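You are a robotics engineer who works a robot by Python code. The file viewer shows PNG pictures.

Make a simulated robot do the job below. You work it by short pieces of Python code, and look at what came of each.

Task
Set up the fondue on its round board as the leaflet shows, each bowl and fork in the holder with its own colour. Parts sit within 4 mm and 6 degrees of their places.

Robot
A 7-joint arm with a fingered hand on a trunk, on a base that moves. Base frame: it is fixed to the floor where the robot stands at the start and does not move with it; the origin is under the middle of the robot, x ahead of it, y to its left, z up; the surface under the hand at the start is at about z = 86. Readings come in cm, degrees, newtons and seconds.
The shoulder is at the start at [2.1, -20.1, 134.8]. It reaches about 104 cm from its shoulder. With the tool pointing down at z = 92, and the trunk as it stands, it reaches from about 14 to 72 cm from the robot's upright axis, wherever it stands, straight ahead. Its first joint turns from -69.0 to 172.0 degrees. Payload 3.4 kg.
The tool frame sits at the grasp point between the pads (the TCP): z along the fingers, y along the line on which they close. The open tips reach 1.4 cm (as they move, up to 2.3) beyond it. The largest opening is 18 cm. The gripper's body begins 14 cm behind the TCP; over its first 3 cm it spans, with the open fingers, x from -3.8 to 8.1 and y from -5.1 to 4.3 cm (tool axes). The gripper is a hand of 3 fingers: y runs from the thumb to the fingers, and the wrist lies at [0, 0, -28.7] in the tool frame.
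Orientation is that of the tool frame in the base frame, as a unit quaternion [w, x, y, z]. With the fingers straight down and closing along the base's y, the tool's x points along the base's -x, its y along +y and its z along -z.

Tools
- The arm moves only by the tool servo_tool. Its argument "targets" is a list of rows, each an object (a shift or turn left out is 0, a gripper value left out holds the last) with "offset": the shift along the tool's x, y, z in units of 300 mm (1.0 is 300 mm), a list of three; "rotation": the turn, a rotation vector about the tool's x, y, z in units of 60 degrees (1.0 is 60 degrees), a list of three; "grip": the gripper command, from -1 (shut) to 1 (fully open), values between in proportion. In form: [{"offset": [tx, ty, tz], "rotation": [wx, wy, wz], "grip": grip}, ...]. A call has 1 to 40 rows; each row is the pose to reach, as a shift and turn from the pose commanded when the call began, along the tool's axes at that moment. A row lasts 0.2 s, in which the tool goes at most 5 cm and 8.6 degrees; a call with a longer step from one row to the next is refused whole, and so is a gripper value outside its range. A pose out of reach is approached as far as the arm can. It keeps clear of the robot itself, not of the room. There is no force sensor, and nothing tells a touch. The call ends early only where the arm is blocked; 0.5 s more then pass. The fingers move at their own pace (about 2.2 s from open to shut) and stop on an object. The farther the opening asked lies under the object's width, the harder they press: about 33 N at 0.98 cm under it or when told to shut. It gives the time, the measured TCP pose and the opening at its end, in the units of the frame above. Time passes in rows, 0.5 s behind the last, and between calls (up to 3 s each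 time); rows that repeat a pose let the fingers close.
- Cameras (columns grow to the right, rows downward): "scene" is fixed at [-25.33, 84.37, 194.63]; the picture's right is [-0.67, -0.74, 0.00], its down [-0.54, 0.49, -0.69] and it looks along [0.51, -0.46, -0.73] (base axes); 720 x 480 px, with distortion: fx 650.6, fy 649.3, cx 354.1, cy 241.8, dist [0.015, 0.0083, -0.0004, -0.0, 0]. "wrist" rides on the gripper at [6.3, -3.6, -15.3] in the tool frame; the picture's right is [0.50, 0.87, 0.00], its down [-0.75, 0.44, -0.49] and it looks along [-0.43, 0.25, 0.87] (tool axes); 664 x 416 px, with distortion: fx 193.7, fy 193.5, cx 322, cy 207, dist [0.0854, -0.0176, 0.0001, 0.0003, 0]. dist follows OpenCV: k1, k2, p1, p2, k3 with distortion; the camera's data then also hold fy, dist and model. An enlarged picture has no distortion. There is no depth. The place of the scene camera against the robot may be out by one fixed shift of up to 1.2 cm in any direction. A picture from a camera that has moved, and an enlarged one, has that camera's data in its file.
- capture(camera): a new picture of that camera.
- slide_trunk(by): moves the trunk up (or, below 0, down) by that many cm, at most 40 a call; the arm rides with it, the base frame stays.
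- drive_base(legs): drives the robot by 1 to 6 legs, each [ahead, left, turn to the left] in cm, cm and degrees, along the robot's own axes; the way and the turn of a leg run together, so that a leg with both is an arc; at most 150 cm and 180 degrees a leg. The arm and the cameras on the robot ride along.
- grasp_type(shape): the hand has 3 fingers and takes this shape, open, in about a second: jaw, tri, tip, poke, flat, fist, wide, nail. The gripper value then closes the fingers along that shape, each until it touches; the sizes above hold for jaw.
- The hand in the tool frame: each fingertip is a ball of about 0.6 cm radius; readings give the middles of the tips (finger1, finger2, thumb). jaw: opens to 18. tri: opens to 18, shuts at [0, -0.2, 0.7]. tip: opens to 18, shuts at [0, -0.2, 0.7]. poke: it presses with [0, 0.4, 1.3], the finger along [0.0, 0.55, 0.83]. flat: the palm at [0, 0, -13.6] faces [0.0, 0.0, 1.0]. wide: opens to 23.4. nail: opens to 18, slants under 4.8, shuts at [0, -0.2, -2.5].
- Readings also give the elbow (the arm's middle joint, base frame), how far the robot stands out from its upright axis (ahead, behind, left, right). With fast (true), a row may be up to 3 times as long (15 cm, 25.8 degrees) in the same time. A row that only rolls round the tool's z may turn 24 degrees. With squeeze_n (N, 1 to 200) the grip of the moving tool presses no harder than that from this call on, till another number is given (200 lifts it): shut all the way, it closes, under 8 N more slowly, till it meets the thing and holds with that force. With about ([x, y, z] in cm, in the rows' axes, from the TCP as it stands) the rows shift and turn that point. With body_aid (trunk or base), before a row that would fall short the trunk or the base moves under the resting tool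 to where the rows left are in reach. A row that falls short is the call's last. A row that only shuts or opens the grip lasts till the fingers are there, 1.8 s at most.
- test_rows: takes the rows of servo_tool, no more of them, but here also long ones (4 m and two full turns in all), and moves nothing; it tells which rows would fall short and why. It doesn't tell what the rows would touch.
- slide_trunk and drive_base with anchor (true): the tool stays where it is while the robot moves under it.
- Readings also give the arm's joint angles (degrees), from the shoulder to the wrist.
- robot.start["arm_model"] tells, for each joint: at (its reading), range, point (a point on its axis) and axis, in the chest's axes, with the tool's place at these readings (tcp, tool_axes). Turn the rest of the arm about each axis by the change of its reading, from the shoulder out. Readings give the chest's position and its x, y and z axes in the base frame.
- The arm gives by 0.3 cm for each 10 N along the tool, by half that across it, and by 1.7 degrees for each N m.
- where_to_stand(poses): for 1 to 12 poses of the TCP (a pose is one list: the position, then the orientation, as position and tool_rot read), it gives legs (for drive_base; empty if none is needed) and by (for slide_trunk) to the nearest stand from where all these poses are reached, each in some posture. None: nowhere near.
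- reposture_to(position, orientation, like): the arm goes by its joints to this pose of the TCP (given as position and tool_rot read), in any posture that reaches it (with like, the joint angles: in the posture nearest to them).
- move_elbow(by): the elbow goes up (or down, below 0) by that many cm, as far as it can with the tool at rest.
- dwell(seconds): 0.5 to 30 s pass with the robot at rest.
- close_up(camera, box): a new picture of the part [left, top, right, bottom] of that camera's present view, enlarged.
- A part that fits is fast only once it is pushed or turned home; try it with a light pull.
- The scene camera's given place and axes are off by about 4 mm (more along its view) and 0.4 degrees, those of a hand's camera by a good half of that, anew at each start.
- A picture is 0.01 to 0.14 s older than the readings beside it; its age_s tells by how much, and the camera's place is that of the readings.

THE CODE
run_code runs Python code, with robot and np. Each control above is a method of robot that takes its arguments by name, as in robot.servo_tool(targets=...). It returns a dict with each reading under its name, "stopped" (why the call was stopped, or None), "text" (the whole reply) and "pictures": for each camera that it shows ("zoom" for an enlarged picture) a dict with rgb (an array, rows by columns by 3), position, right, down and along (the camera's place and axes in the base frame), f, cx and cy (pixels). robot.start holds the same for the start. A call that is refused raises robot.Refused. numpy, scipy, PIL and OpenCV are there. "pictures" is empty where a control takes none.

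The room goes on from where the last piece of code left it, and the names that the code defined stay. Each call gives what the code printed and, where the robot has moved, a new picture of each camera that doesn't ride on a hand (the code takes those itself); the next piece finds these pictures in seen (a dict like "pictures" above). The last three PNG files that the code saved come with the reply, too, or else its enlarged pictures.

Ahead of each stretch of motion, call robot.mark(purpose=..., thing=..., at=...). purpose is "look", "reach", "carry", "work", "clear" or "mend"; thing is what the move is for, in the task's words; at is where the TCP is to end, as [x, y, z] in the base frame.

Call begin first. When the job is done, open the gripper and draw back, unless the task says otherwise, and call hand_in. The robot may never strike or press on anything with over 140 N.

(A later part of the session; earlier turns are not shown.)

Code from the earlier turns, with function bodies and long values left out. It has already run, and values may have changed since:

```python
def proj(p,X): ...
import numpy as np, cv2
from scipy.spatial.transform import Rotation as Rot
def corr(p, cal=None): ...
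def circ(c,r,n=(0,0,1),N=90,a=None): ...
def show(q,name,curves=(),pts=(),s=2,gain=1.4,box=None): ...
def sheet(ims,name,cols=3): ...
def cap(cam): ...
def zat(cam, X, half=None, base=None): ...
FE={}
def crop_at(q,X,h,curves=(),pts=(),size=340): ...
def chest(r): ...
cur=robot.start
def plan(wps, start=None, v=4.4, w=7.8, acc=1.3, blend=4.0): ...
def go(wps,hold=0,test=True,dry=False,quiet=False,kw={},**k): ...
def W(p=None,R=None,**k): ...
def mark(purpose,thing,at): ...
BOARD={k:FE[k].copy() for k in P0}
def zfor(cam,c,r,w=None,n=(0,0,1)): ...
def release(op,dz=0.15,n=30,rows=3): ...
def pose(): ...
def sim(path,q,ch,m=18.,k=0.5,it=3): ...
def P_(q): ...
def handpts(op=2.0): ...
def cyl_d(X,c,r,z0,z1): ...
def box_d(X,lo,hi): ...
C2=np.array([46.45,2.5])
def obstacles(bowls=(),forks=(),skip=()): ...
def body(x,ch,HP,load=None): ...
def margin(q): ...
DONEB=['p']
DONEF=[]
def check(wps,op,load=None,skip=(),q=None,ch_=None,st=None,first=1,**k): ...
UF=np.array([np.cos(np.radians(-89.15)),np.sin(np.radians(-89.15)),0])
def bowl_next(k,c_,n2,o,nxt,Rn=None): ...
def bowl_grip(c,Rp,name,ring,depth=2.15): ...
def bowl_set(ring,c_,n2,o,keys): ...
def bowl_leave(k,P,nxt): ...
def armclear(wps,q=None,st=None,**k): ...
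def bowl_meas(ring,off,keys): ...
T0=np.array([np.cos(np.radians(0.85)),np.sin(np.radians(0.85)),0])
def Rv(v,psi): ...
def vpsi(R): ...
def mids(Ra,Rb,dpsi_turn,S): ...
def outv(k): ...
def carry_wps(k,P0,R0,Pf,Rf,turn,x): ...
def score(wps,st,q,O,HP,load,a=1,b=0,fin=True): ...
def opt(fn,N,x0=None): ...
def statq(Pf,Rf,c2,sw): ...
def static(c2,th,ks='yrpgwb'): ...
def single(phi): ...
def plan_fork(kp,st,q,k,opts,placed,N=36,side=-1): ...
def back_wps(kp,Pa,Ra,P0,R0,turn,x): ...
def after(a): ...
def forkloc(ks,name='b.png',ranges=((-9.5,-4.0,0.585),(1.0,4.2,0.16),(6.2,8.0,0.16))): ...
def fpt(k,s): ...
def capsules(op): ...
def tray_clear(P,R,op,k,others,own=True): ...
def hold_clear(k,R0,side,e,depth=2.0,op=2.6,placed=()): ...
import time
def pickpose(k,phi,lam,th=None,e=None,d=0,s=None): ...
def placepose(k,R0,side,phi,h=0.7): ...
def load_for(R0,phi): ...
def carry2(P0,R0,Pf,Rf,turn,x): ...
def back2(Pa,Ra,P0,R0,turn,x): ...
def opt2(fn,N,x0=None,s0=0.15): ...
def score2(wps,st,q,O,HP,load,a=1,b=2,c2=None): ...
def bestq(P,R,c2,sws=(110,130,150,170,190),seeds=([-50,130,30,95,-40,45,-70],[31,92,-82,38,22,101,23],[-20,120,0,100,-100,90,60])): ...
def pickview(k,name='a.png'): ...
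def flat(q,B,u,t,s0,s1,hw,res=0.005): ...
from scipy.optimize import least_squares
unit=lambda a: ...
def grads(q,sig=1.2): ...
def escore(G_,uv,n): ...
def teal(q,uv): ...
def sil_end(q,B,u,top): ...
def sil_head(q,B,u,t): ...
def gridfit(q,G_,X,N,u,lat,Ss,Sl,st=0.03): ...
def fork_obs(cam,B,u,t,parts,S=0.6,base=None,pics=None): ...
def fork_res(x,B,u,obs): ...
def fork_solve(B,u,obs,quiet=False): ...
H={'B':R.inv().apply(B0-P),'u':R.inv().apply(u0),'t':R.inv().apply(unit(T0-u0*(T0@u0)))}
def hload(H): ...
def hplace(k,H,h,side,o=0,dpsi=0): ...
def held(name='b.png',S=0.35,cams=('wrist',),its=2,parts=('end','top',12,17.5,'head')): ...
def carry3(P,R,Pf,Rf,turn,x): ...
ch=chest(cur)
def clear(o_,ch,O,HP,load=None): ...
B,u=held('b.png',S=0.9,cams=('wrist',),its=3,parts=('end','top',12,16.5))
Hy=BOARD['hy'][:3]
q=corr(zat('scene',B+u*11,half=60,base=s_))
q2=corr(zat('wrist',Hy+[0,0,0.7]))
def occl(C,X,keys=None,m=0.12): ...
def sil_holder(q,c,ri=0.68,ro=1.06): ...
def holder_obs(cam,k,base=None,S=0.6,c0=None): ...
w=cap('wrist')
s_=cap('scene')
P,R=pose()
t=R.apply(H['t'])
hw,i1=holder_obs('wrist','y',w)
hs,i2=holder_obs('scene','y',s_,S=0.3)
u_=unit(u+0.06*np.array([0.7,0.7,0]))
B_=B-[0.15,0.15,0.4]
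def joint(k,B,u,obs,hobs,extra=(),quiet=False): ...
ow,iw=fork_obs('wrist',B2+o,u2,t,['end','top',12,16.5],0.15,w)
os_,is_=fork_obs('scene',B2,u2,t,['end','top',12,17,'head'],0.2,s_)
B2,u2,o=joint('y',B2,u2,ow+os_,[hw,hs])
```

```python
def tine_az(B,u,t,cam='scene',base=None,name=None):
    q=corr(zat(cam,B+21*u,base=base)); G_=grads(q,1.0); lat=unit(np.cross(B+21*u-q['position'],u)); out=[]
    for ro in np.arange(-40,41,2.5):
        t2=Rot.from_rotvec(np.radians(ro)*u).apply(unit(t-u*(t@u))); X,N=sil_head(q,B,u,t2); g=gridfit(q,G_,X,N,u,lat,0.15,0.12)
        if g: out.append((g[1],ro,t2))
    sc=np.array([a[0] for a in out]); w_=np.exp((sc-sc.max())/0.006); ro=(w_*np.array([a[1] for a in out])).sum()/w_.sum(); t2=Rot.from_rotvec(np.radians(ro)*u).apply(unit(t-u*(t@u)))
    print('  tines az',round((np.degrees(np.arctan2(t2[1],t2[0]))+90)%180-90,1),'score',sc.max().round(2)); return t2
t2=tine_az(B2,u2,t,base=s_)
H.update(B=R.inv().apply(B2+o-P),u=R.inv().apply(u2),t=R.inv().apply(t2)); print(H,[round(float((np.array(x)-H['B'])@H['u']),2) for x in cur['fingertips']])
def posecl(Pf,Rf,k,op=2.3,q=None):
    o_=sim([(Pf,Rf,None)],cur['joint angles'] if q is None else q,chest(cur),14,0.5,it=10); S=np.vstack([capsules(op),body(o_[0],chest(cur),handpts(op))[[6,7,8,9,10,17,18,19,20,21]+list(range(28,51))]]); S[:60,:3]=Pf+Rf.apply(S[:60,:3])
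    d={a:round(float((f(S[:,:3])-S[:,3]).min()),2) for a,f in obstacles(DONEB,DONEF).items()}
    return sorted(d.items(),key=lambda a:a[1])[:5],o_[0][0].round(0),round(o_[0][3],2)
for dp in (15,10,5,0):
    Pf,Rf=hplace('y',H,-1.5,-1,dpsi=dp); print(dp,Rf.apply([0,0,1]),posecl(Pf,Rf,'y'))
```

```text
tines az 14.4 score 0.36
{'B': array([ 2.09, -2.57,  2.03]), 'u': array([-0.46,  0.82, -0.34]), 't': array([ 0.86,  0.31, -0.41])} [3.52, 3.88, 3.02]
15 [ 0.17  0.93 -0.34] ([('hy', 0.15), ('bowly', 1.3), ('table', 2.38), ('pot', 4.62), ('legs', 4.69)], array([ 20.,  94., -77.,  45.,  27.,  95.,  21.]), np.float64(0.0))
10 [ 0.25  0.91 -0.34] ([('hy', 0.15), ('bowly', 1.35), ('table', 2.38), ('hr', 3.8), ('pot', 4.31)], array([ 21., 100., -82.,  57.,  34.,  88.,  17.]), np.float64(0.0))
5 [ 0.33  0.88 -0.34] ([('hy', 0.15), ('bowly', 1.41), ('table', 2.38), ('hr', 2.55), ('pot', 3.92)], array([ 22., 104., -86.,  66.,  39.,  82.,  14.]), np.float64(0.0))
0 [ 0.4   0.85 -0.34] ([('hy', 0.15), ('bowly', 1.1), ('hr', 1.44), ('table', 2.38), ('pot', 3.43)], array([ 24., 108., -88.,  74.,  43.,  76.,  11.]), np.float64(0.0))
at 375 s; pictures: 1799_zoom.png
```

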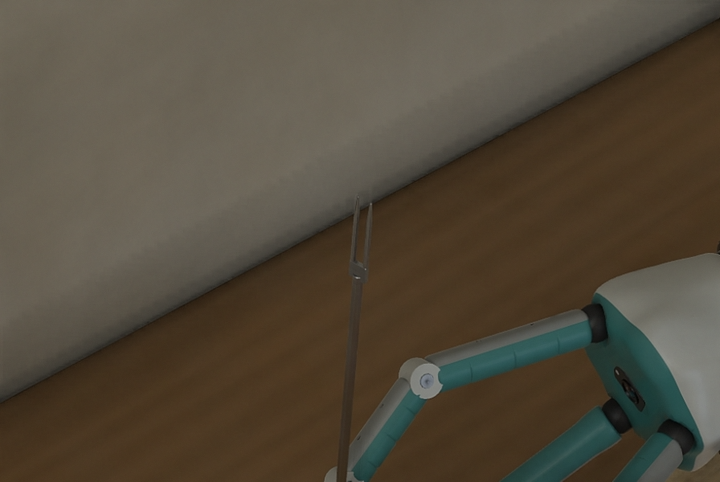

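```python
def rimfit(c,base=None,r=2.92,ri=2.68,S=0.45,cam='wrist'):
    base=base or cap(cam); c=np.array(c,float); q=corr(zfor(cam,c,r,base)); G_=grads(q,1.3); a=np.linspace(0,2*np.pi,120,endpoint=False); ring=np.c_[np.cos(a),np.sin(a),0*a]; tan=np.c_[-np.sin(a),np.cos(a),0*a]
    X=np.vstack([r*ring,ri*ring]); T=np.vstack([tan,tan]); d=unit(c-q['position']); lat=unit(np.cross(d,[0,0,1])); up=np.cross(lat,d); M=np.array([lat,up,2*d])
    for S_,n in ((S,9),(S/3,7),(S/9,7),(S/25,5)):
        t=proj(q,c+X+0.02*T)-proj(q,c+X); t/=np.linalg.norm(t,axis=1,keepdims=True); N=np.c_[-t[:,1],t[:,0]]; ok=~teal(q,proj(q,c+X)) if False else np.ones(len(X),bool)
        g=np.linspace(-S_,S_,n); D=np.array(np.meshgrid(g,g,g)).reshape(3,-1).T@M; Gs=G_ if S_<0.2 else grads(q,3.5)
        uv=proj(q,(c+D[:,None]+X[None]).reshape(-1,3)).reshape(len(D),-1,2); sc=escore(Gs,uv,N).mean(1); i=int(np.argmax(sc)); c=c+D[i]
    return c,sc[i],show(q,None,pts=[uv[i]],s=0.9)
cy,sc,im=rimfit(np.r_[BOARD['ry'][:2],91.52]+o,w); print(cy-o,sc); RIM={'y':cy-o}; im0=im
Pf,Rf=hplace('y',H,0.5,-1,o=o,dpsi=2); check([W(Pf,Rf,v=1.2)],1.5,None,['hy'],first=0)
r=go([W(Pf,Rf,v=2.2)]); print(Pf,r['fingertips'])
w=cap('wrist'); s_=cap('scene'); P,R=pose()
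cy,sc,im=rimfit(RIM['y']+o,w); o=cy-RIM['y']; print('o',o,sc)
sheet([im0,im],'b.png',2)
B=P+R.apply(H['B']); u=R.apply(H['u']); t=R.apply(H['t'])
ow,iw=fork_obs('wrist',B,u,t,['end','top',12,16.5],0.3,w); os_,is_=fork_obs('scene',B-o,u,t,['end','top',12,17,'head'],0.3,s_)
hs,i2=holder_obs('scene','y',s_,S=0.1)
ex=[('wrist',w['position'],unit(BOARD['hy'][:3]+o-w['position']),BOARD['hy'][:3],0.04)]
B2,u2,o2=joint('y',B-o,u,ow+os_,[hs],ex); sheet(iw+is_+[i2],'a.png',5)
```

```text
[57.29 -4.96 91.26] 0.2922769212188831
7 rows err 0.0 margin 26 jump 3 clear (1.9, 'bowly', (6, 26)) q [ 23. 109. -87.  73.  41.  78.  13.] sw 149
t 377.2 stop None P [61.84 -2.66 95.17] (read [61.79, -2.73, 95.01] ) z [0.371, 0.865, -0.338] yaw -12.39 open 1.38 
  q [23.5, 110.4, -86.9, 75.4, 40.9, 77.0, 11.6] elbow [24.18, -13.47, 127.05] base [-10.77, 32.19, 35.4] trunk -27.3
[61.78 -2.68 95.3 ] [[1.31, 0.73, 0.71], [-0.54, 0.02, 0.4], [0.0, -0.7, 0.46]]
o [ 0.34 -0.32  0.38] 0.2827296978459471
  holder scene shift [-0.01 -0.02  0.  ] score 0.37 seen 0.54
  res [-0.   0.   0.1 -0.  -0.1  0.1  0.3  0.3 -0.9 -0.2 -0.2  0.2  0.5 -2.  -0.1 -0.  -0.1 -0.1] ['wend', 'wtop', 'w12', 'w16.5', 'send', 'stop', 's12', 's17', 'shead']
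  end - holder [-0.3   0.47  0.34] sd [0.05 0.06 0.04] u [-0.018, 0.01, 1.0] tilt 1.18 wrist off [ 0.35 -0.31  0.37] scene off [-0.01 -0.01  0.01]
at 377 s; pictures: scene, b.png, a.png
```

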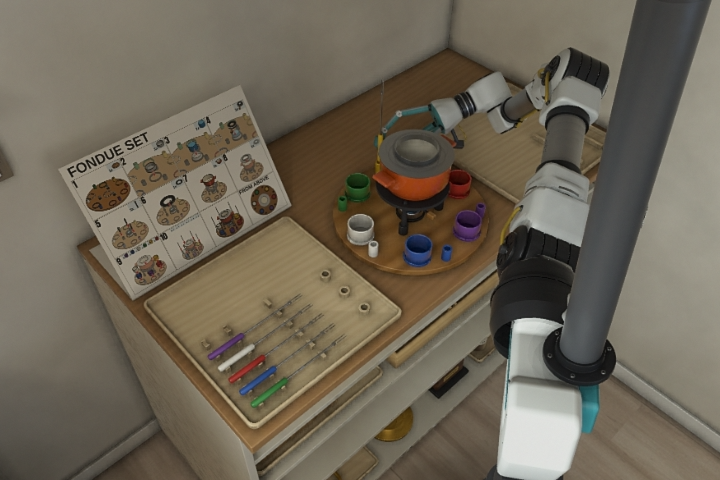

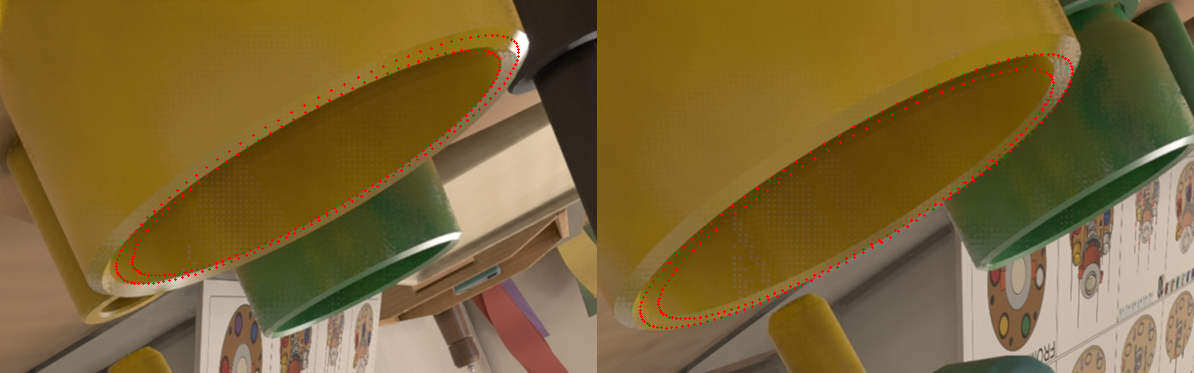

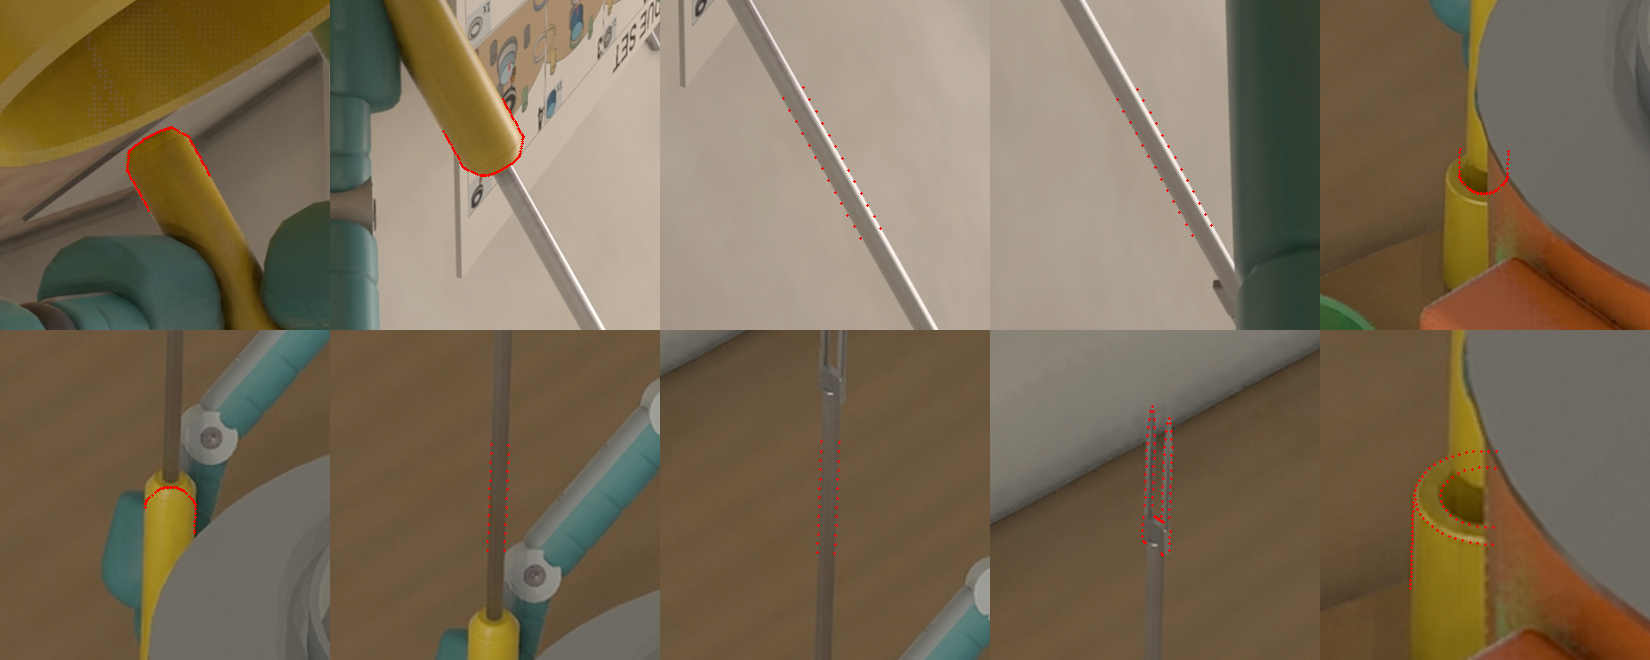

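```python
def bowl_sil(q,c):
    d=c-q['position']; lat=unit(np.cross(d,[0,0,1])); dep=np.cross([0,0,1.],lat); dep*=np.sign(dep@d); X=[];N=[]; D=np.hypot(*d[:2]); a0=np.arcsin(2.92/D)
    def arc(r,dz,a):
        f=lambda a:c+[0,0,dz]+r*(np.outer(np.cos(a),lat)+np.outer(np.sin(a),dep)); t=proj(q,f(a+0.01))-proj(q,f(a)); t/=np.linalg.norm(t,axis=1,keepdims=True); X.extend(f(a)); N.extend(np.c_[-t[:,1],t[:,0]])
    arc(BP[0],0,np.linspace(0,np.pi,50)); arc(BP[1],0,np.linspace(np.pi,2*np.pi,60)); arc(2.92,-BP[2],np.linspace(np.pi+a0,2*np.pi-a0,40))
    for a in (-a0,np.pi+a0):
        L=np.array([c+2.92*(np.cos(a)*lat+np.sin(a)*dep)-[0,0,h] for h in np.linspace(0.25,2.4,40)]); uv=proj(q,L); t=unit(uv[-1]-uv[0]); X.extend(L); N.extend([[-t[1],t[0]]]*len(L))
    return np.array(X),np.array(N)
BP=[2.80,2.72,0.15]
def bowlfit(c,base,S=0.3,cam='wrist',sz=0.9):
    c=np.array(c,float); q=corr(zfor(cam,c-[0,0,0.8],3.2,base)); G_=grads(q,1.2); G2=grads(q,3); d=unit(c-q['position']); lat=unit(np.cross(d,[0,0,1])); M=np.array([lat,np.cross(lat,d),1.5*d]); Hh,Ww=q['rgb'].shape[:2]
    for S_,n in ((S,9),(S/3,7),(S/9,7),(S/25,5)):
        X,N=bowl_sil(q,c); uv=proj(q,X); ok=(uv[:,0]>5)&(uv[:,1]>5)&(uv[:,0]<Ww-5)&(uv[:,1]<Hh-5); X=X[ok];N=N[ok]
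        g=np.linspace(-S_,S_,n); D=np.array(np.meshgrid(g,g,g)).reshape(3,-1).T@M
        uv=proj(q,(D[:,None]+X[None]).reshape(-1,3)).reshape(len(D),-1,2); sc=escore(G_ if S_<0.2 else G2,uv,N).mean(1); i=int(np.argmax(sc)); c=c+D[i]
    return c,sc[i],show(q,None,pts=[uv[i]],s=sz)
o=np.array([-0.05,0.1,0.3]); ims=[]; FB={}
for k in 'yg':
    c0=np.r_[BOARD['r'+k][:2],91.52]; c1,sc,im=bowlfit(c0+o,w,sz=1.3); FB[k]=c1; ims.append(im); print(k,c1-c0,sc,unit(c1-w['position']))
sheet(ims,'b.png',2)
show(w,'a.png',s=2,pts=[proj(corr(w),[BOARD[k][:3]+o for k in ('hy','hg','s0','s1','s2','hr','hw')])])
```

```text
y [0.06 0.13 0.28] 0.33918462288156864 [ 0.45  0.87 -0.22]
g [0.06 0.43 0.25] 0.49201386848492484 [ 0.3   0.95 -0.1 ]
at 377 s; pictures: b.png, a.png
```

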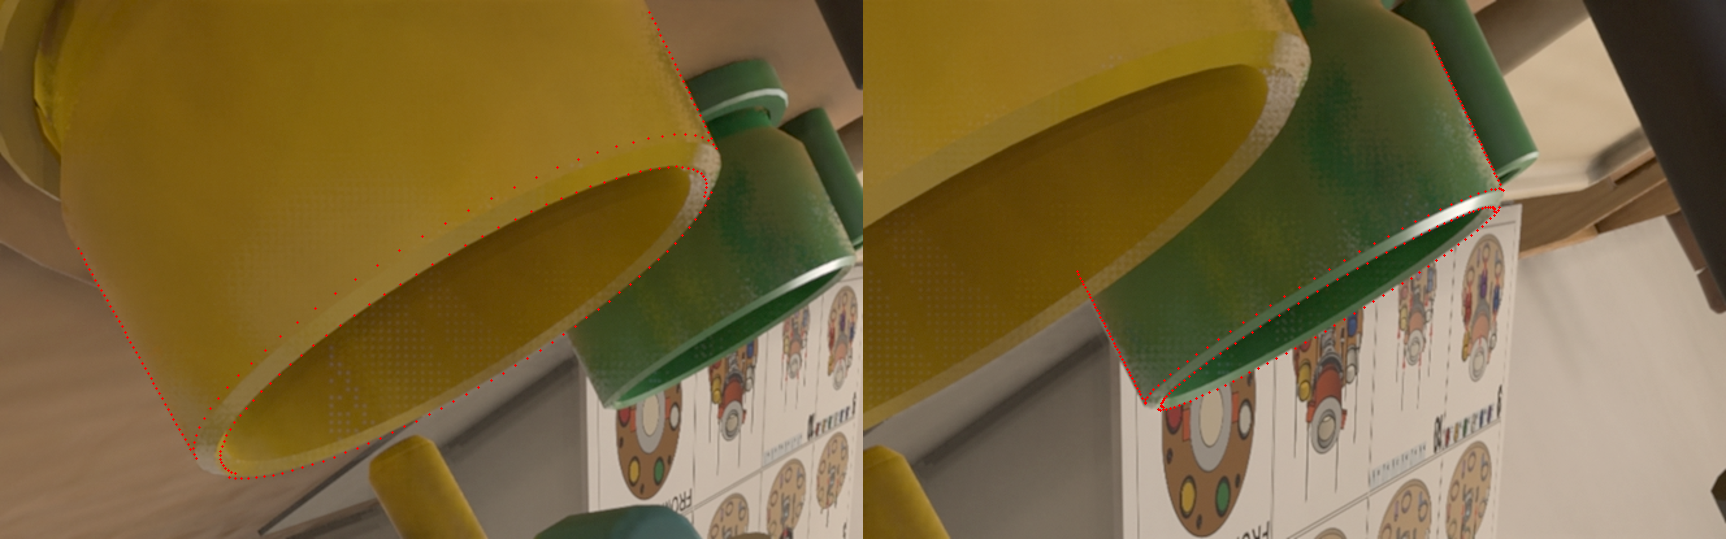

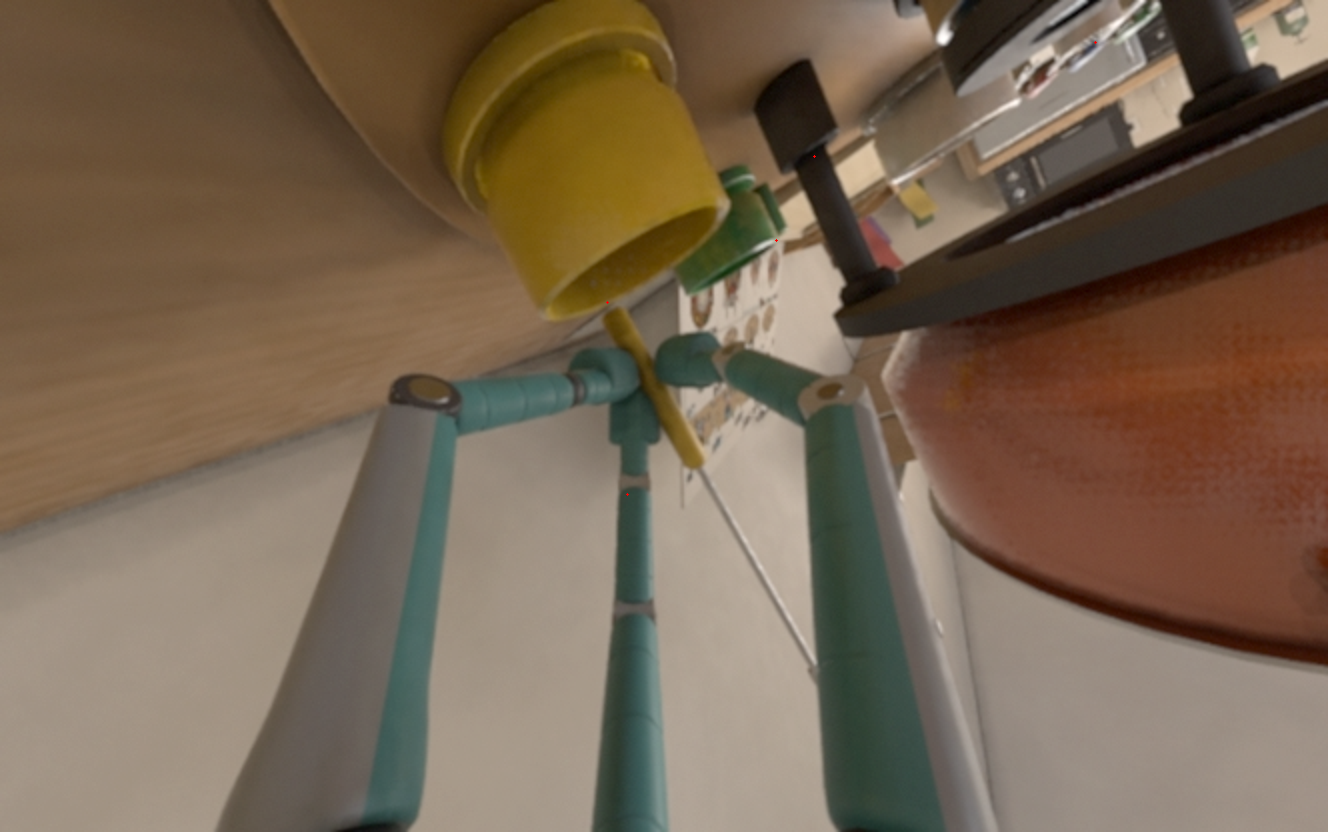

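```python
def bowl_ex(k,c1,C,sg=0.05): return ('wrist',C,unit(c1-C),np.r_[BOARD['r'+k][:2],91.52],sg)
ex=[bowl_ex('y',FB['y'],w['position']),bowl_ex('g',FB['g'],w['position'],0.1)]
o=np.array([0.06,0.13,0.28])
os_,is_=fork_obs('scene',B-o,u,t,['top',12,17,'head'],0.15,s_)
B2,u2,o2=joint('y',B-o,u,ow+os_,[hs],ex)
q=corr(zat('scene',Hy+[0,0,1],base=s_)); X,N=sil_end(q,B2,u2,False)
sheet(is_+[crop_at(q,Hy+[0,0,0.5],60,pts=[proj(q,X)],size=330)],'a.png',5); t2=tine_az(B2,u2,t,base=s_)
```

```text
res [ 0.   0.   0.   0.1 -0.1  0.1 -0.1 -0.3  0.1  0.  -0.  -0.3 -0.1  0.1 -0.4 -0.2  0.7 -0. ] ['wend', 'wtop', 'w12', 'w16.5', 'stop', 's12', 's17', 'shead']
  end - holder [-0.03 -0.02  0.44] sd [0.09 0.14 0.05] u [-0.012, 0.019, 1.0] tilt 1.27 wrist off [0.04 0.13 0.28] scene off [-0.01 -0.01  0.01]
  tines az -2.3 score 0.34
at 377 s; pictures: a.png
```

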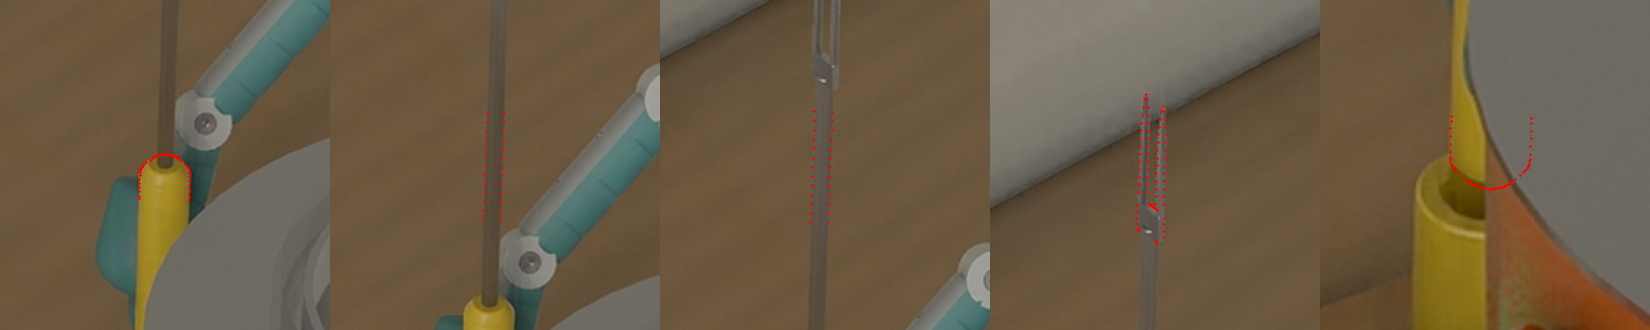

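```python
def insert_path(k,B2,u2,depth=1.5,corr_=True):
    P,R=pose(); c=BOARD['h'+k][:3]; dR=Rot.from_rotvec(np.cross(u2,[0,0,1])); Rf=dR*R; Bw=P+R.apply(H['B'])
    h=B2[2]-c[2]; Pa=Bw+np.r_[c[:2]-B2[:2],0]-Rf.apply(H['B']); return [W(Pa-[0,0,max(h-0.25,0)],Rf,v=0.9,b=0.15),W(Pa-[0,0,h+depth],Rf,v=0.7)]
P,R=pose(); H.update(B=R.inv().apply(B2+o2-P),u=R.inv().apply(u2),t=R.inv().apply(t2))
wps=insert_path('y',B2,u2,1.55); print(posecl(wps[-1]['p']-o2,wps[-1]['R'],'y'))
r=go(wps); print(wps[-1]['p'],r['fingertips'])
def scene_fork(k,B,u,t,name='a.png',S=0.3,parts=('top',12,17,'head')):
    s_=cap('scene'); c=BOARD['h'+k][:3]; os_,is_=fork_obs('scene',B,u,t,list(parts),S,s_)
    for a in os_:
        X=B+a[4]*u-a[2]; lat=unit(np.cross(a[3],u)); up=np.cross(lat,a[3]); print('  ',a[6],'lat',round(-X@lat,2),'up',round(-X@up/(up@u),2) if a[0]=='pt' else '',round(a[5],2))
    q=corr(zat('scene',c+[0,0,3],base=s_)); sheet(is_+[crop_at(q,c+[0,0,3],130,size=330)],name,5); return os_
os_=scene_fork('y',Hy-[0,0,1.55],np.array([0,0,1.]),t2)
B,u=held('b.png',S=0.3,parts=('top',12,16.5))
```

```text
([('hy', 0.09), ('bowly', 1.3), ('hr', 1.84), ('table', 2.25), ('pot', 3.71)], array([ 23., 106., -88.,  70.,  41.,  79.,  12.]), np.float64(0.0))
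t 378.5 stop None P [61.89 -2.67 93.09] (read [61.99, -2.66, 92.86] ) z [0.366, 0.873, -0.323] yaw -12.96 open 1.37 
  q [23.3, 107.2, -87.9, 72.8, 41.8, 78.5, 11.5] elbow [24.53, -13.42, 124.9] base [-10.77, 32.19, 35.4] trunk -27.3
[61.91 -2.71 93.16] [[1.31, 0.73, 0.71], [-0.54, 0.02, 0.4], [0.0, -0.7, 0.46]]
   top lat -0.01 up -0.01 0.31
   12 lat -0.03 up  0.29
   17 lat -0.05 up  0.26
   head lat -0.09 up 0.06 0.31
  res [ 0.1  0.  -0.1  0.1] [('w', 'top', np.float64(0.48)), ('w', 12, np.float64(0.45)), ('w', 16.5, np.float64(0.45))]
  in hand: B moved [ 0.01  0.02 -0.01] turned 0.23 | B [61.65 -1.63 89.38] u [-0.001, -0.006, 1.0] roll [] tips s [3.5, 3.84, 2.98]
at 378 s; pictures: scene, a.png, b.png
```

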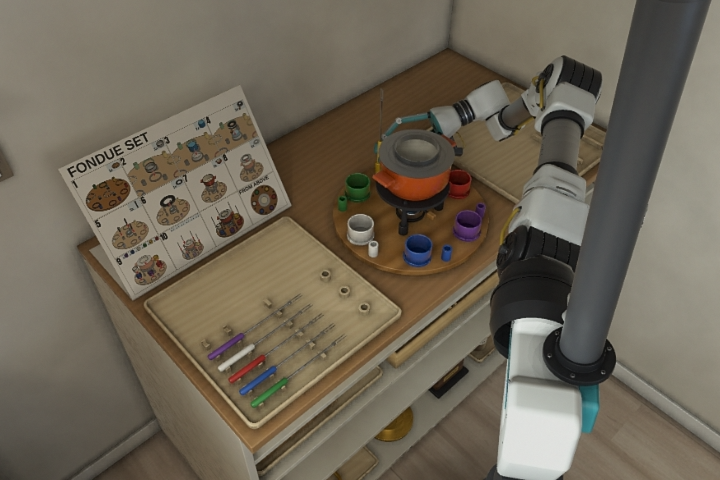

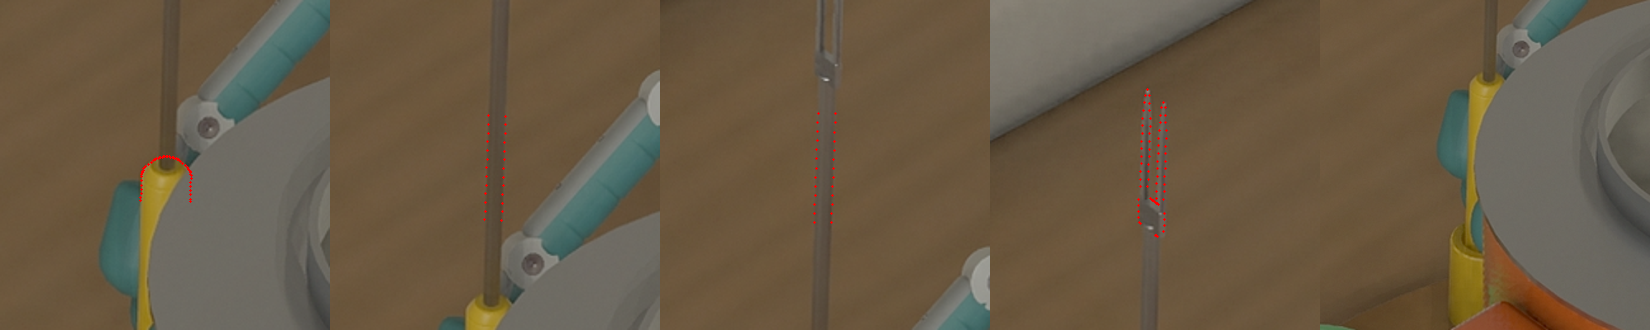

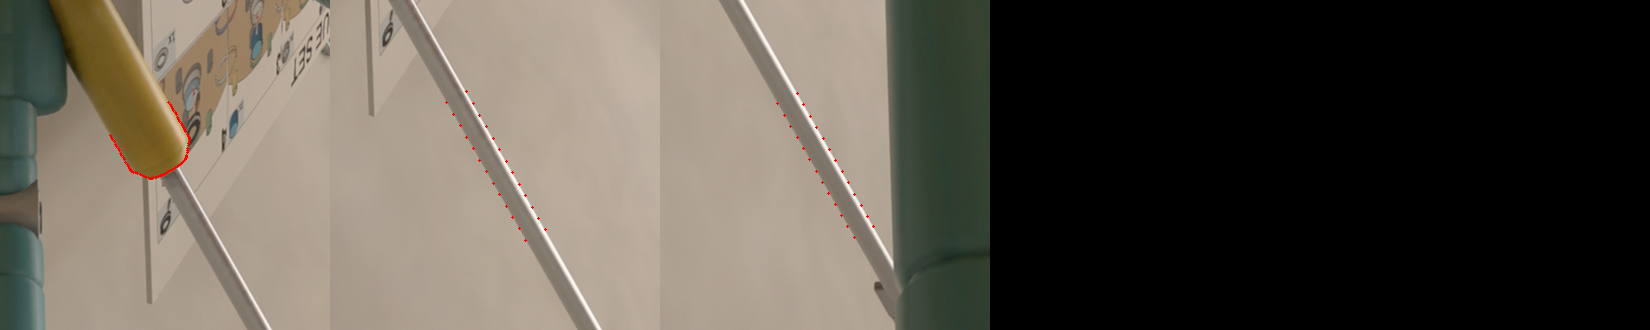

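```python
P,R=pose(); mark('clear','yellow fork',P+[0,0,0.3])
r=release(2.5,0.3); print(r['fingertips'])
os_=scene_fork('y',Hy-[0,0,3.05],np.array([0,0,1.]),t2,S=0.6); t3=tine_az(Hy-[0,0,3.05],np.array([0,0,1.]),t2)
w=cap('wrist'); show(corr(zat('wrist',Hy+[0,0,4],half=120,base=w)),'b.png',s=1.5)
```

```text
t 380.3 stop None P [61.92 -2.72 93.29] (read [61.76, -2.75, 93.39] ) z [0.368, 0.871, -0.325] yaw -13.08 open 2.4 
  q [23.3, 107.7, -87.7, 73.2, 41.6, 78.3, 11.7] elbow [24.3, -13.23, 125.13] base [-10.77, 32.19, 35.4] trunk -27.3
[[1.58, 0.94, 0.68], [-1.66, 0.9, 0.65], [-0.03, -1.98, 0.75]]
   top lat -0.06 up -0.16 0.22
   12 lat -0.03 up  0.48
   17 lat -0.03 up  0.28
   head lat -0.03 up -0.09 0.29
  tines az 1.8 score 0.31
at 380 s; pictures: scene, a.png, b.png
```

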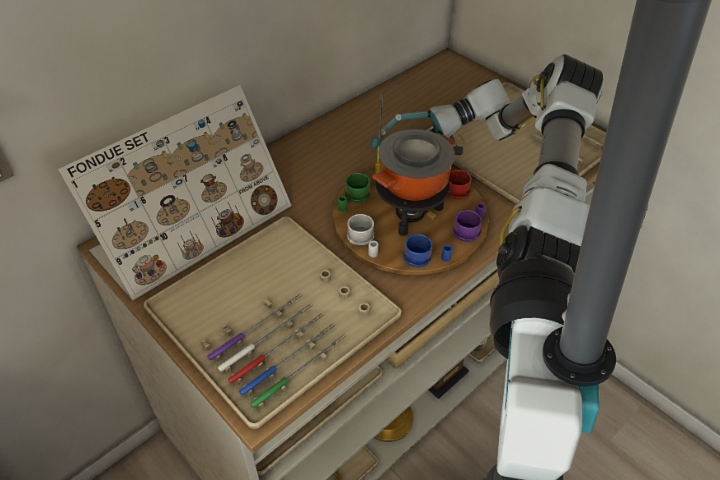

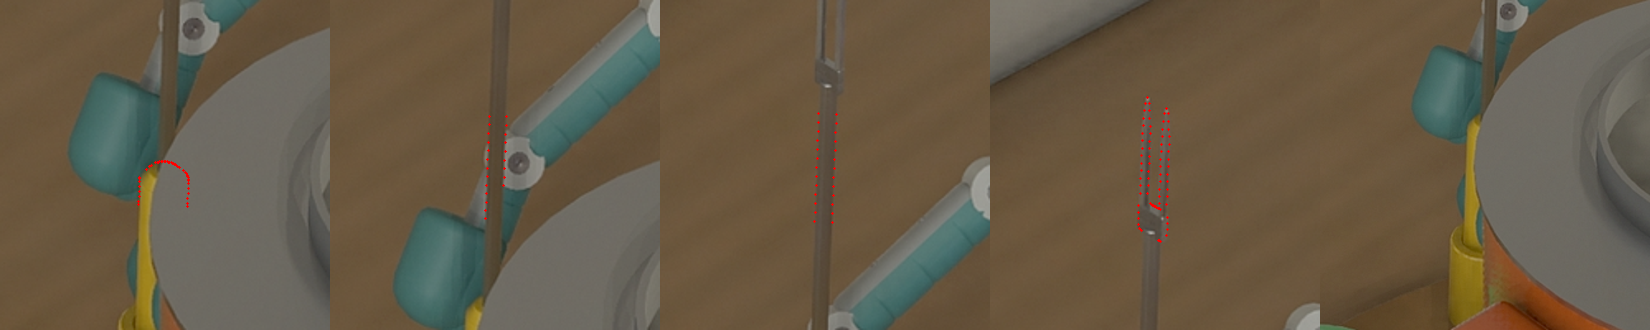

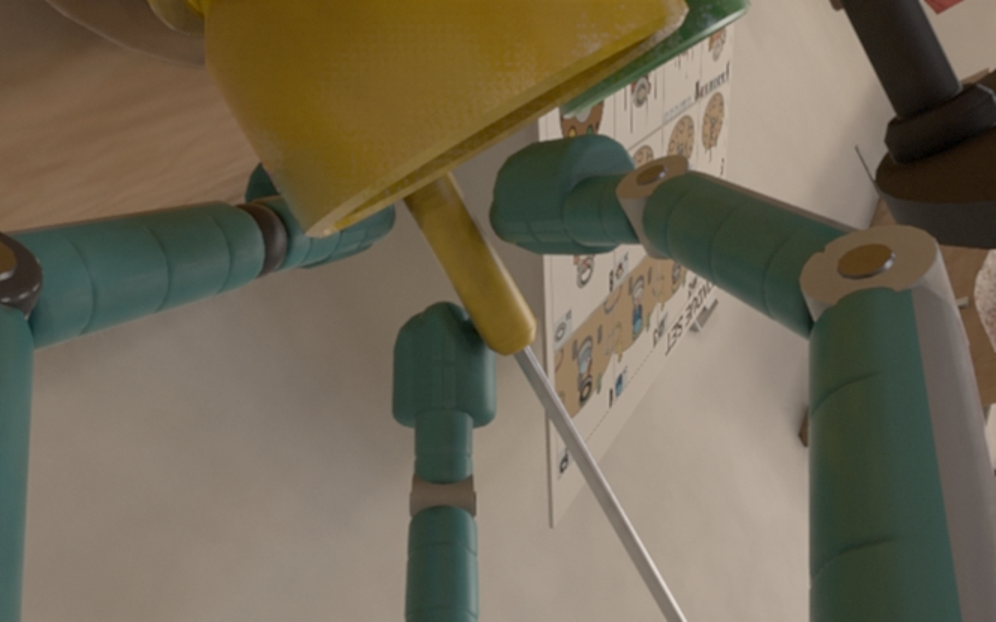

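```python
DONEF=['y']; HY={a:b.copy() for a,b in H.items()}
print([k for k in FE])
def Hnom(phi,lam,roll=13):
    P0,R0=pickpose('y',phi,lam); u=R0.inv().apply(UF); f=lambda v:R0.inv().apply(v)
    dz=Rot.from_euler('z',120-phi,degrees=True); Bq=dz.apply(HY['B']); uq=dz.apply(HY['u']); t=Rot.from_rotvec(np.radians(roll)*u).apply(f(T0))
    return {'B':Bq,'u':uq,'t':unit(t-uq*(t@uq))}
Hn=Hnom(120,-13); print(Hn['t'],HY['t'])
def plan_all(k,opts,side,N=120,st=None,q=None,placed=None,dps=(0,)):
    out=[]; st=st or pose(); q=cur['joint angles'] if q is None else q; placed=DONEF if placed is None else placed
    for phi,lam,tb,tc in opts:
        P0,R0=pickpose(k,phi,lam); Hn=Hnom(phi,lam)
        O=obstacles(DONEB,placed,['table']); O['table']=lambda X:box_d(X,[26,-60,0],[92,65,87.0])
        b=opt2(lambda x:score2(back2(st[0],st[1],P0,R0,tb,x),st,q,O,handpts(2.7),None,a=3,b=3),N)
        if b[2] is None: print('  ',k,phi,lam,tb,'no way in',round(b[0],1)); continue
        qs=sim([(P0,R0,None)],b[2],ch,14,0.5,it=6)[0][0]
        O2=obstacles(DONEB,placed,['h'+k])
        for dp in dps:
            Pf,Rf=hplace(k,Hn,1.0,side,dpsi=dp); P1=P0+[0,0,2.5]
            c=opt2(lambda x:score2(carry3(P1,R0,Pf,Rf,tc,x),(P1,R0),qs,O2,handpts(1.5),hload(Hn),a=2),N)
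            print('  ',k,phi,lam,tb,tc,dp,'in',round(b[0],2),b[1],qs.round(0),'| carry',round(c[0],2),c[1],None if c[2] is None else c[2].round(0))
            if c[2] is not None: out.append(dict(s=b[0]+c[0],k=k,phi=phi,lam=lam,tb=tb,tc=tc,dp=dp,xb=b[3],xc=c[3],qs=qs,qf=c[2],Pf=Pf,Rf=Rf,P0=P0,R0=R0,side=side))
    return sorted(out,key=lambda a:-a['s'])
ch=chest(cur); t_=time.time()
PR=plan_all('r',[(120,-4,1,-1),(120,-4,0,-1),(0,-4,0,0),(0,-4,1,-1)],-1,N=110); print(time.time()-t_)
```

```text
['hy', 'hr', 'hp', 'hw', 'hg', 's0', 's1', 's2', 'ry', 'rr', 'rp', 'rb', 'rw', 'rg', 'hb', 'rc', 'can', 'cup', 'h1', 'h2', 'h3', 'lid', 'guard', 'pot', 'Bb', 'Bw', 'Bg', 'Br', 'By', 'Bp', 'cupI', 'lid2', 'cup2', 'cup2i']
[ 0.86  0.3  -0.41] [ 0.88  0.34 -0.33]
   r 120 -4 1 -1 0 in 1.43 ((2.8, 'forky', (0, 11)), 8, 3, 11, 30, 639, 93) [-48. 141.  38. 108. -61.  41. -40.] | carry 1.94 ((2.4, 'forky', (12, 39)), 8, 7, 17, 23, 494, 97) [-50.  62.  60.  38. -36. 107.  43.]
   r 120 -4 0 -1 0 in -3.88 ((-0.6, 'forky', (2, 22)), 5, 5, 23, 24, 703, 81) [-42. 144.  38. 128. 104. -34. 168.] | carry -0.97 ((1.2, 'collar', (16, 39)), 9, 0, 30, 28, 931, 91) [ -51.   61.   82.   55.  137. -106. -115.]
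   r 0 -4 0 0 0 in 2.11 ((2.8, 'forky', (0, 11)), 12, 1, 20, 22, 697, 91) [-55. 136.  48. 107. -68.  47.  84.] | carry -8.15 None None
   r 0 -4 1 -1 0 in 1.11 ((1.8, 'forky', (0, 11)), 13, 1, 21, 28, 798, 92) [-55. 136.  48. 107. -68.  48.  84.] | carry -8.15 None None
86.69652652740479
at 380 s; pictures: none, as the robot has not moved
```

```python
def multi(fn,starts=4,n1=50,n2=200,x0=None):
    c=[opt2(fn,n1) for i in range(starts)]+([opt2(fn,n1,x0=x0)] if x0 is not None else []); c.sort(key=lambda a:-a[0])
    d=[opt2(fn,n2//2,x0=a[3],s0=0.12) for a in c[:2]]; d.sort(key=lambda a:-a[0]); return opt2(fn,n2//2,x0=d[0][3],s0=0.06)
a=PR[0]; st=pose(); P0,R0=a['P0'],a['R0']
O=obstacles(DONEB,DONEF,['table']); O['table']=lambda X:box_d(X,[26,-60,0],[92,65,87.0])
b=multi(lambda x:score2(back2(st[0],st[1],P0,R0,1,x),st,cur['joint angles'],O,handpts(2.7),None,a=4,b=3),x0=a['xb']); print(b)
qs=sim([(P0,R0,None)],b[2],ch,14,0.5,it=6)[0][0]; Hn=Hnom(120,-4); Pf,Rf=hplace('r',Hn,1.0,-1); P1=P0+[0,0,2.5]; O2=obstacles(DONEB,DONEF,['hr'])
c=multi(lambda x:score2(carry3(P1,R0,Pf,Rf,-1,x),(P1,R0),qs,O2,handpts(1.5),hload(Hn),a=2),x0=a['xc']); print(c)
for wps,s0,q0 in ((back2(st[0],st[1],P0,R0,1,b[3]),st,cur['joint angles']),(carry3(P1,R0,Pf,Rf,-1,c[3]),(P1,R0),qs)):
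    pth=plan(wps,s0); o_=sim(pth,q0,ch,14,0.7)
    for i in range(0,len(pth),4): print(i,pth[i][0],pth[i][1].apply([0,0,1]),o_[i][0].round(0),o_[i][1][3].round(0),clear(o_[i:i+1],ch,O if s0 is st else O2,handpts(2.7),None if s0 is st else hload(Hn))[:2])
    print()
```

```text
(np.float64(2.282289832546445), ((2.7, 'forky', (0, 14)), 11, 6, 10, 28, 589, 84), array([-48.93, 136.38,  43.65, 108.41, -63.11,  47.33, -39.03]), array([ -0.14,   0.19,  19.51, -30.  ,   0.62,   0.98, -13.71,  -9.04,  -8.12,   0.39, 108.67,  -5.76,   7.93,  20.39]))
(np.float64(2.3362572779652653), ((2.7, 'collar', (10, 6)), 9, 9, 9, 23, 427, 90), array([-52.95,  62.69,  58.39,  39.21, -31.27, 106.29,  41.73]), array([  0.09,   0.29, -29.72,  30.  ,   0.85,   0.82,   7.  ,  28.65,  -4.1 ,   6.05, 112.65,   4.98,   6.88,  18.14]))
0 [61.63 -3.4  93.78] [ 0.37  0.87 -0.32] [ 23. 106. -88.  70.  42.  80.  13.] [ 25. -14. 124.] (0.2, 'forky')
4 [ 58.08  -2.55 103.29] [ 0.24  0.8  -0.55] [ 16. 124. -79.  78.  29.  79.  26.] [ 22. -11. 135.] (0.5, 'pot')
8 [ 53.67   3.77 112.66] [-0.05  0.59 -0.8 ] [  5. 141. -63.  79.  14.  87.  35.] [ 22.  -2. 145.] (4.6, 'collar')
12 [ 51.05   8.61 112.45] [-0.24  0.43 -0.87] [  4. 141. -49.  79.  -3.  90.  22.] [ 22.  -1. 145.] (4.7, 'collar')
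16 [ 48.31  13.79 111.52] [-0.31  0.19 -0.93] [  3. 141. -32.  85. -20.  90.  12.] [ 23.  -0. 145.] (5.5, 'pot')
20 [ 45.57  18.97 110.59] [-0.25 -0.06 -0.97] [  1. 140. -14.  94. -35.  89.   5.] [ 24.   1. 145.] (7.1, 'handles')
24 [ 42.95  24.15 109.55] [-0.08 -0.25 -0.97] [ -3. 140.   4. 104. -48.  87.  -2.] [ 25.   3. 146.] (10.1, 'handles')
28 [ 40.92  29.32 107.98] [ 0.17 -0.32 -0.93] [ -9. 141.  21. 113. -60.  86.  -8.] [ 27.   6. 146.] (14.9, 'handles')
32 [ 38.41  42.4  101.58] [ 0.11  0.04 -0.99] [-24. 135.  35. 115. -62.  69. -20.] [ 33.   7. 140.] (13.1, 'table')
36 [37.11 53.31 95.09] [-0.07  0.31 -0.95] [-44. 134.  44. 109. -60.  52. -41.] [ 39.  10. 133.] (6.4, 'table')

0 [36.66 55.36 92.  ] [-0.07  0.31 -0.95] [-49. 137.  45. 108. -63.  49. -38.] [ 40.  13. 132.] (2.8, 'table')
4 [37.22 48.75 99.19] [-0.24  0.4  -0.88] [-44. 120.  46. 109. -51.  60. -41.] [ 38.   2. 129.] (9.6, 'table')
8 [ 38.13  38.47 106.71] [-0.42  0.59 -0.69] [-36.  97.  45. 106. -39.  76. -32.] [ 32.  -9. 120.] (10.3, 'pot')
12 [ 40.53  27.44 112.04] [-0.44  0.8  -0.42] [-32.  78.  50.  98. -34.  91. -14.] [ 25. -14. 111.] (5.8, 'forky')
16 [ 46.11  14.27 113.05] [-0.26  0.95 -0.17] [-34.  66.  58.  83. -28. 100.   2.] [ 20. -15. 105.] (2.6, 'collar')
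20 [ 52.1    0.98 113.37] [0.04 1.   0.  ] [-40.  63.  64.  63. -22. 102.  18.] [ 18. -16. 105.] (3.3, 'collar')
24 [ 54.05  -8.98 108.66] [ 0.27  0.96 -0.07] [-50.  63.  67.  50. -22. 102.  34.] [ 16. -17. 107.] (4.0, 'pot')
28 [ 50.95 -13.37  98.79] [ 0.26  0.92 -0.31] [-57.  63.  64.  42. -30. 106.  44.] [ 15. -18. 108.] (4.0, 'handles')
at 380 s; pictures: none, as the robot has not moved
```

```python
def clear_all(o_,c2,O,HP,load):
    S=np.array([body(x,c2,HP,load) for x in o_]); n,m=S.shape[:2]; X=S.reshape(-1,4)
    D={k:(f(X[:,:3])-X[:,3]).reshape(n,m).min(1) for k,f in O.items()}
    cp,cR=c2; Xs=S[:,:-3].reshape(-1,4); L=(Xs[:,:3]-cp)@cR
    D['self']=(np.minimum(box_d(L,[-9,-14,-24],[8,10,8]),cyl_d(Xs[:,:3],cp[:2]-3*cR[:2,0],8.5,0,200))-Xs[:,3]).reshape(n,-1).min(1)
    if load is not None:
        Ld=S[:,len(HP):len(HP)+len(load)]; A=np.concatenate([S[:,-12:],np.array([[np.r_[x[1][1],8]] for x in o_])],1)
        D['ownarm']=(np.linalg.norm(Ld[:,:,None,:3]-A[:,None,:,:3],axis=3)-A[:,None,:,3]).min((1,2))-1.5
    return D
def score3(wps,st,q,O,HP,load,c2=None,want=3.0,full=False):
    c2=c2 or ch; pth=[(st[0],st[1],None)]+plan(wps,st); n=len(pth)
    idx=list(range(n)) if full else sorted(set([0,2,3,4]+list(range(4,n-2,2))+[n-4,n-1])); pp=[pth[i] for i in idx]
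    o_=sim(pp,q,c2,14,0.7 if full else 1.2,it=3); err=max(x[3] for x in o_)
    if err>0.5: return -8-min(err,30)*0.3,None,None
    Q_=np.array([x[0] for x in o_]); dq=np.abs(np.diff(Q_,axis=0)); jump=(dq.max(1)/np.diff(idx)).max(); lim=margin(Q_[-1]); lm=min(margin(a) for a in Q_[2:])
    Ps=np.array([a[0] for a in pp]); sl=np.r_[0,np.cumsum(np.linalg.norm(np.diff(Ps,axis=0),axis=1))]; L=sl[-1]; worst=(99,)
    for k,d in clear_all(o_,c2,O,HP,load).items():
        req=np.minimum(want,np.minimum(d[0]-0.15+0.3*np.maximum(sl-1,0),d[-1]-0.15+0.3*np.maximum(L-sl-1,0))); e=d-req; e[0]=e[-1]=9; i=int(np.argmin(e))
        if e[i]<worst[0]: worst=(round(float(e[i]),2),k,idx[i],round(float(d[i]),1))
    s=2.5*min(worst[0],0)+min(lim,13)*0.12+min(lm,7)*0.12-max(0,jump-14)*0.08-n*0.03-dq.sum()*0.001-L*0.008
    return s,(worst,round(lim),round(lm),round(jump),n,round(dq.sum()),round(L)),Q_[-1]
def back2(Pa,Ra,P0,R0,turn,x):
    hb=-Ra.apply([0,0,1]); R1,R2=mids(R0,Ra,-turn,[(x[0],x[1],x[2:4]),(x[4],x[5],x[6:8])]); m=0.55*P0+0.45*Pa; hh=hb*[1,1,0]
    return [W(Pa+4.2*hh+[0,0,2.6],v=2,b=1.8),W(Pa+5*hh+x[11:14],R2,b=6),W([m[0]+x[8],m[1]+x[9],x[10]],R1,b=10),W(P0-6*R0.apply([0,0,1])+[0,0,1],R0,b=2,g=2.7),W(P0-2.3*R0.apply([0,0,1]),v=2)]
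t_=time.time()
b=multi(lambda x:score3(back2(st[0],st[1],P0,R0,1,x),st,cur['joint angles'],O,handpts(2.7),None),x0=b[3],n2=300); print(b,time.time()-t_)
def showpath(wps,s0,q0,O,HP,load,step=3,c2=None):
    c2=c2 or ch; pth=plan(wps,s0); o_=sim(pth,q0,c2,14,0.7); D=clear_all(o_,c2,O,HP,load); ks=list(D); M=np.array([D[k] for k in ks])
    for i in list(range(0,len(pth)-1,step))+[len(pth)-1]:
        j=slice(i,i+step); a=np.argsort(M[:,j].min(1))[:2]; print(i,pth[i][0].round(1),pth[i][1].apply([0,0,1]),o_[i][0].round(0),o_[i][1][3].round(0),[(ks[t],round(M[t,j].min(),1)) for t in a])
np.set_printoptions(legacy='1.25')
wps=back2(st[0],st[1],P0,R0,1,b[3]); showpath(wps,st,cur['joint angles'],O,handpts(2.7),None)
```

```text
(np.float64(-1.4164520990879317), ((-0.28, 'bowly', 2, 1.2), 8, 7, 7, 41, 614, 91), array([-46.44, 138.53,  39.21, 108.67, -59.93,  44.1 , -41.  ]), array([  0.01,   0.17,  11.11, -30.  ,   0.46,   0.99, -10.71,   5.52,  -8.86,   0.3 , 109.11,  -5.4 ,   1.76,  20.42])) 59.922455072402954
0 [61.6 -3.4 93.8] [ 0.37  0.87 -0.32] [ 23. 106. -88.  70.  42.  80.  13.] [ 25. -14. 124.] [('forky', 0.2), ('hy', 0.9)]
3 [59.5 -6.2 98.7] [ 0.32  0.86 -0.4 ] [ 21. 112. -88.  68.  38.  85.  19.] [ 24. -13. 128.] [('forky', 2.3), ('pot', 2.7)]
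6 [ 55.6  -5.2 110.4] [ 0.07  0.75 -0.65] [  8. 127. -75.  64.  24.  96.  37.] [ 23.  -8. 138.] [('forky', 3.6), ('pot', 4.9)]
9 [ 53.   -1.5 113.1] [-0.14  0.67 -0.73] [  3. 131. -66.  63.  14. 102.  28.] [ 25.  -5. 140.] [('collar', 4.1), ('pot', 5.4)]
12 [ 51.    3.  112.6] [-0.29  0.55 -0.79] [  1. 135. -56.  68.   3. 101.  14.] [ 25.  -3. 142.] [('collar', 3.4), ('pot', 4.9)]
15 [ 48.9   7.8 112. ] [-0.37  0.38 -0.85] [  2. 138. -46.  76.  -8.  97.   3.] [ 24.  -2. 143.] [('collar', 3.5), ('pot', 4.5)]
18 [ 46.8  12.5 111.4] [-0.37  0.2  -0.91] [  3. 140. -34.  85. -20.  93.  -4.] [ 23.  -1. 145.] [('collar', 4.7), ('pot', 4.9)]
21 [ 44.7  17.2 110.7] [-0.31  0.02 -0.95] [  4. 140. -21.  93. -31.  89.  -8.] [ 23.  -0. 145.] [('pot', 6.2), ('handles', 6.3)]
24 [ 42.6  22.  110.1] [-0.17 -0.11 -0.98] [  4. 139.  -7. 102. -41.  86. -12.] [ 23.   0. 145.] [('handles', 8.6), ('pot', 9.9)]
27 [ 40.8  26.6 109.1] [ 0.01 -0.19 -0.98] [  0. 139.   6. 110. -50.  83. -16.] [ 24.   1. 146.] [('handles', 12.5), ('pot', 14.5)]
30 [ 39.   34.1 106.3] [ 0.11 -0.1  -0.99] [ -7. 138.  20. 116. -55.  75. -21.] [ 27.   3. 144.] [('table', 13.7), ('handles', 19.5)]
33 [ 37.8  45.5 100. ] [ 0.03  0.15 -0.99] [-25. 136.  31. 114. -56.  59. -31.] [ 33.   7. 140.] [('table', 7.7), ('collar', 22.7)]
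36 [37.1 53.5 94.9] [-0.07  0.31 -0.95] [-41. 137.  38. 110. -56.  48. -43.] [ 38.  11. 135.] [('table', 2.7), ('collar', 20.2)]
39 [36.8 54.8 90.8] [-0.07  0.31 -0.95] [-46. 139.  39. 109. -60.  44. -41.] [ 39.  14. 133.] [('table', 2.1), ('collar', 19.8)]
at 380 s; pictures: none, as the robot has not moved
```

```python
def split_go(wps,marks,**k):
    # one flowing path; marks=(first mark, second mark) - a single call, so the later purpose is used
    return go(wps,**k)
print(len(plan(wps,v=4.7,w=8.3)))
mark('reach','red fork',P0)
r=go(wps,v=4.7,w=8.3); print(r['fingertips'])
def tray_fit(k,others='',name='b.png'):
    w=cap('wrist'); obs=[];ims=[]; A=[];b_=[]
    for j in k+others:
        Bj=fpt(j,-0.08); o_,i_=fork_obs('wrist',Bj,UF,T0,['end','top',11] if j==k else ['end','top'],0.45,w); ims+=i_
        for a in o_:
            X=Bj+a[4]*UF-a[2]; lat=unit(np.cross(a[3],UF)); up=np.cross(lat,a[3]); wt=1 if j==k else 0.5
            if a[5]<0.27: continue
            A.append(wt*lat); b_.append(-wt*X@lat)
            if a[0]=='pt': A.append(wt*up); b_.append(-wt*X@up)
    A=np.array(A+[[0,0,0.15]]); b_=np.array(b_+[0]); d=least_squares(lambda x:A@x-b_,np.zeros(3),loss='cauchy',f_scale=0.03).x; print('shift',d,'res',(A@d-b_).round(2))
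    if name: sheet(ims,name,5)
    return d
d=tray_fit('r','wb'); w=cap('wrist'); show(w,'a.png',s=1.6)
```

```text
38
38 rows; TEST: would fall short: row 29, 30, 31, 32, 33, 34, 35, 36, 37, 38 (row 29: joint 4 at its end (1 is at the shoulder); short by 1.9 cm and 163.0 degrees; another posture of the arm reaches the last pose; with body_aid the robot looks for a place from which the rows are in reach)
fingertips at the last pose, as now bent (base frame): [[38.5, 55.0, 89.7], [35.7, 53.5, 89.4], [35.7, 56.6, 90.3]]
Traceback (most recent call last):
  File "code226", line 6, in <module>
    r=go(wps,v=4.7,w=8.3); print(r['fingertips'])
                                 ~^^^^^^^^^^^^^^
TypeError: 'NoneType' object is not subscriptable
at 380 s; pictures: scene
```

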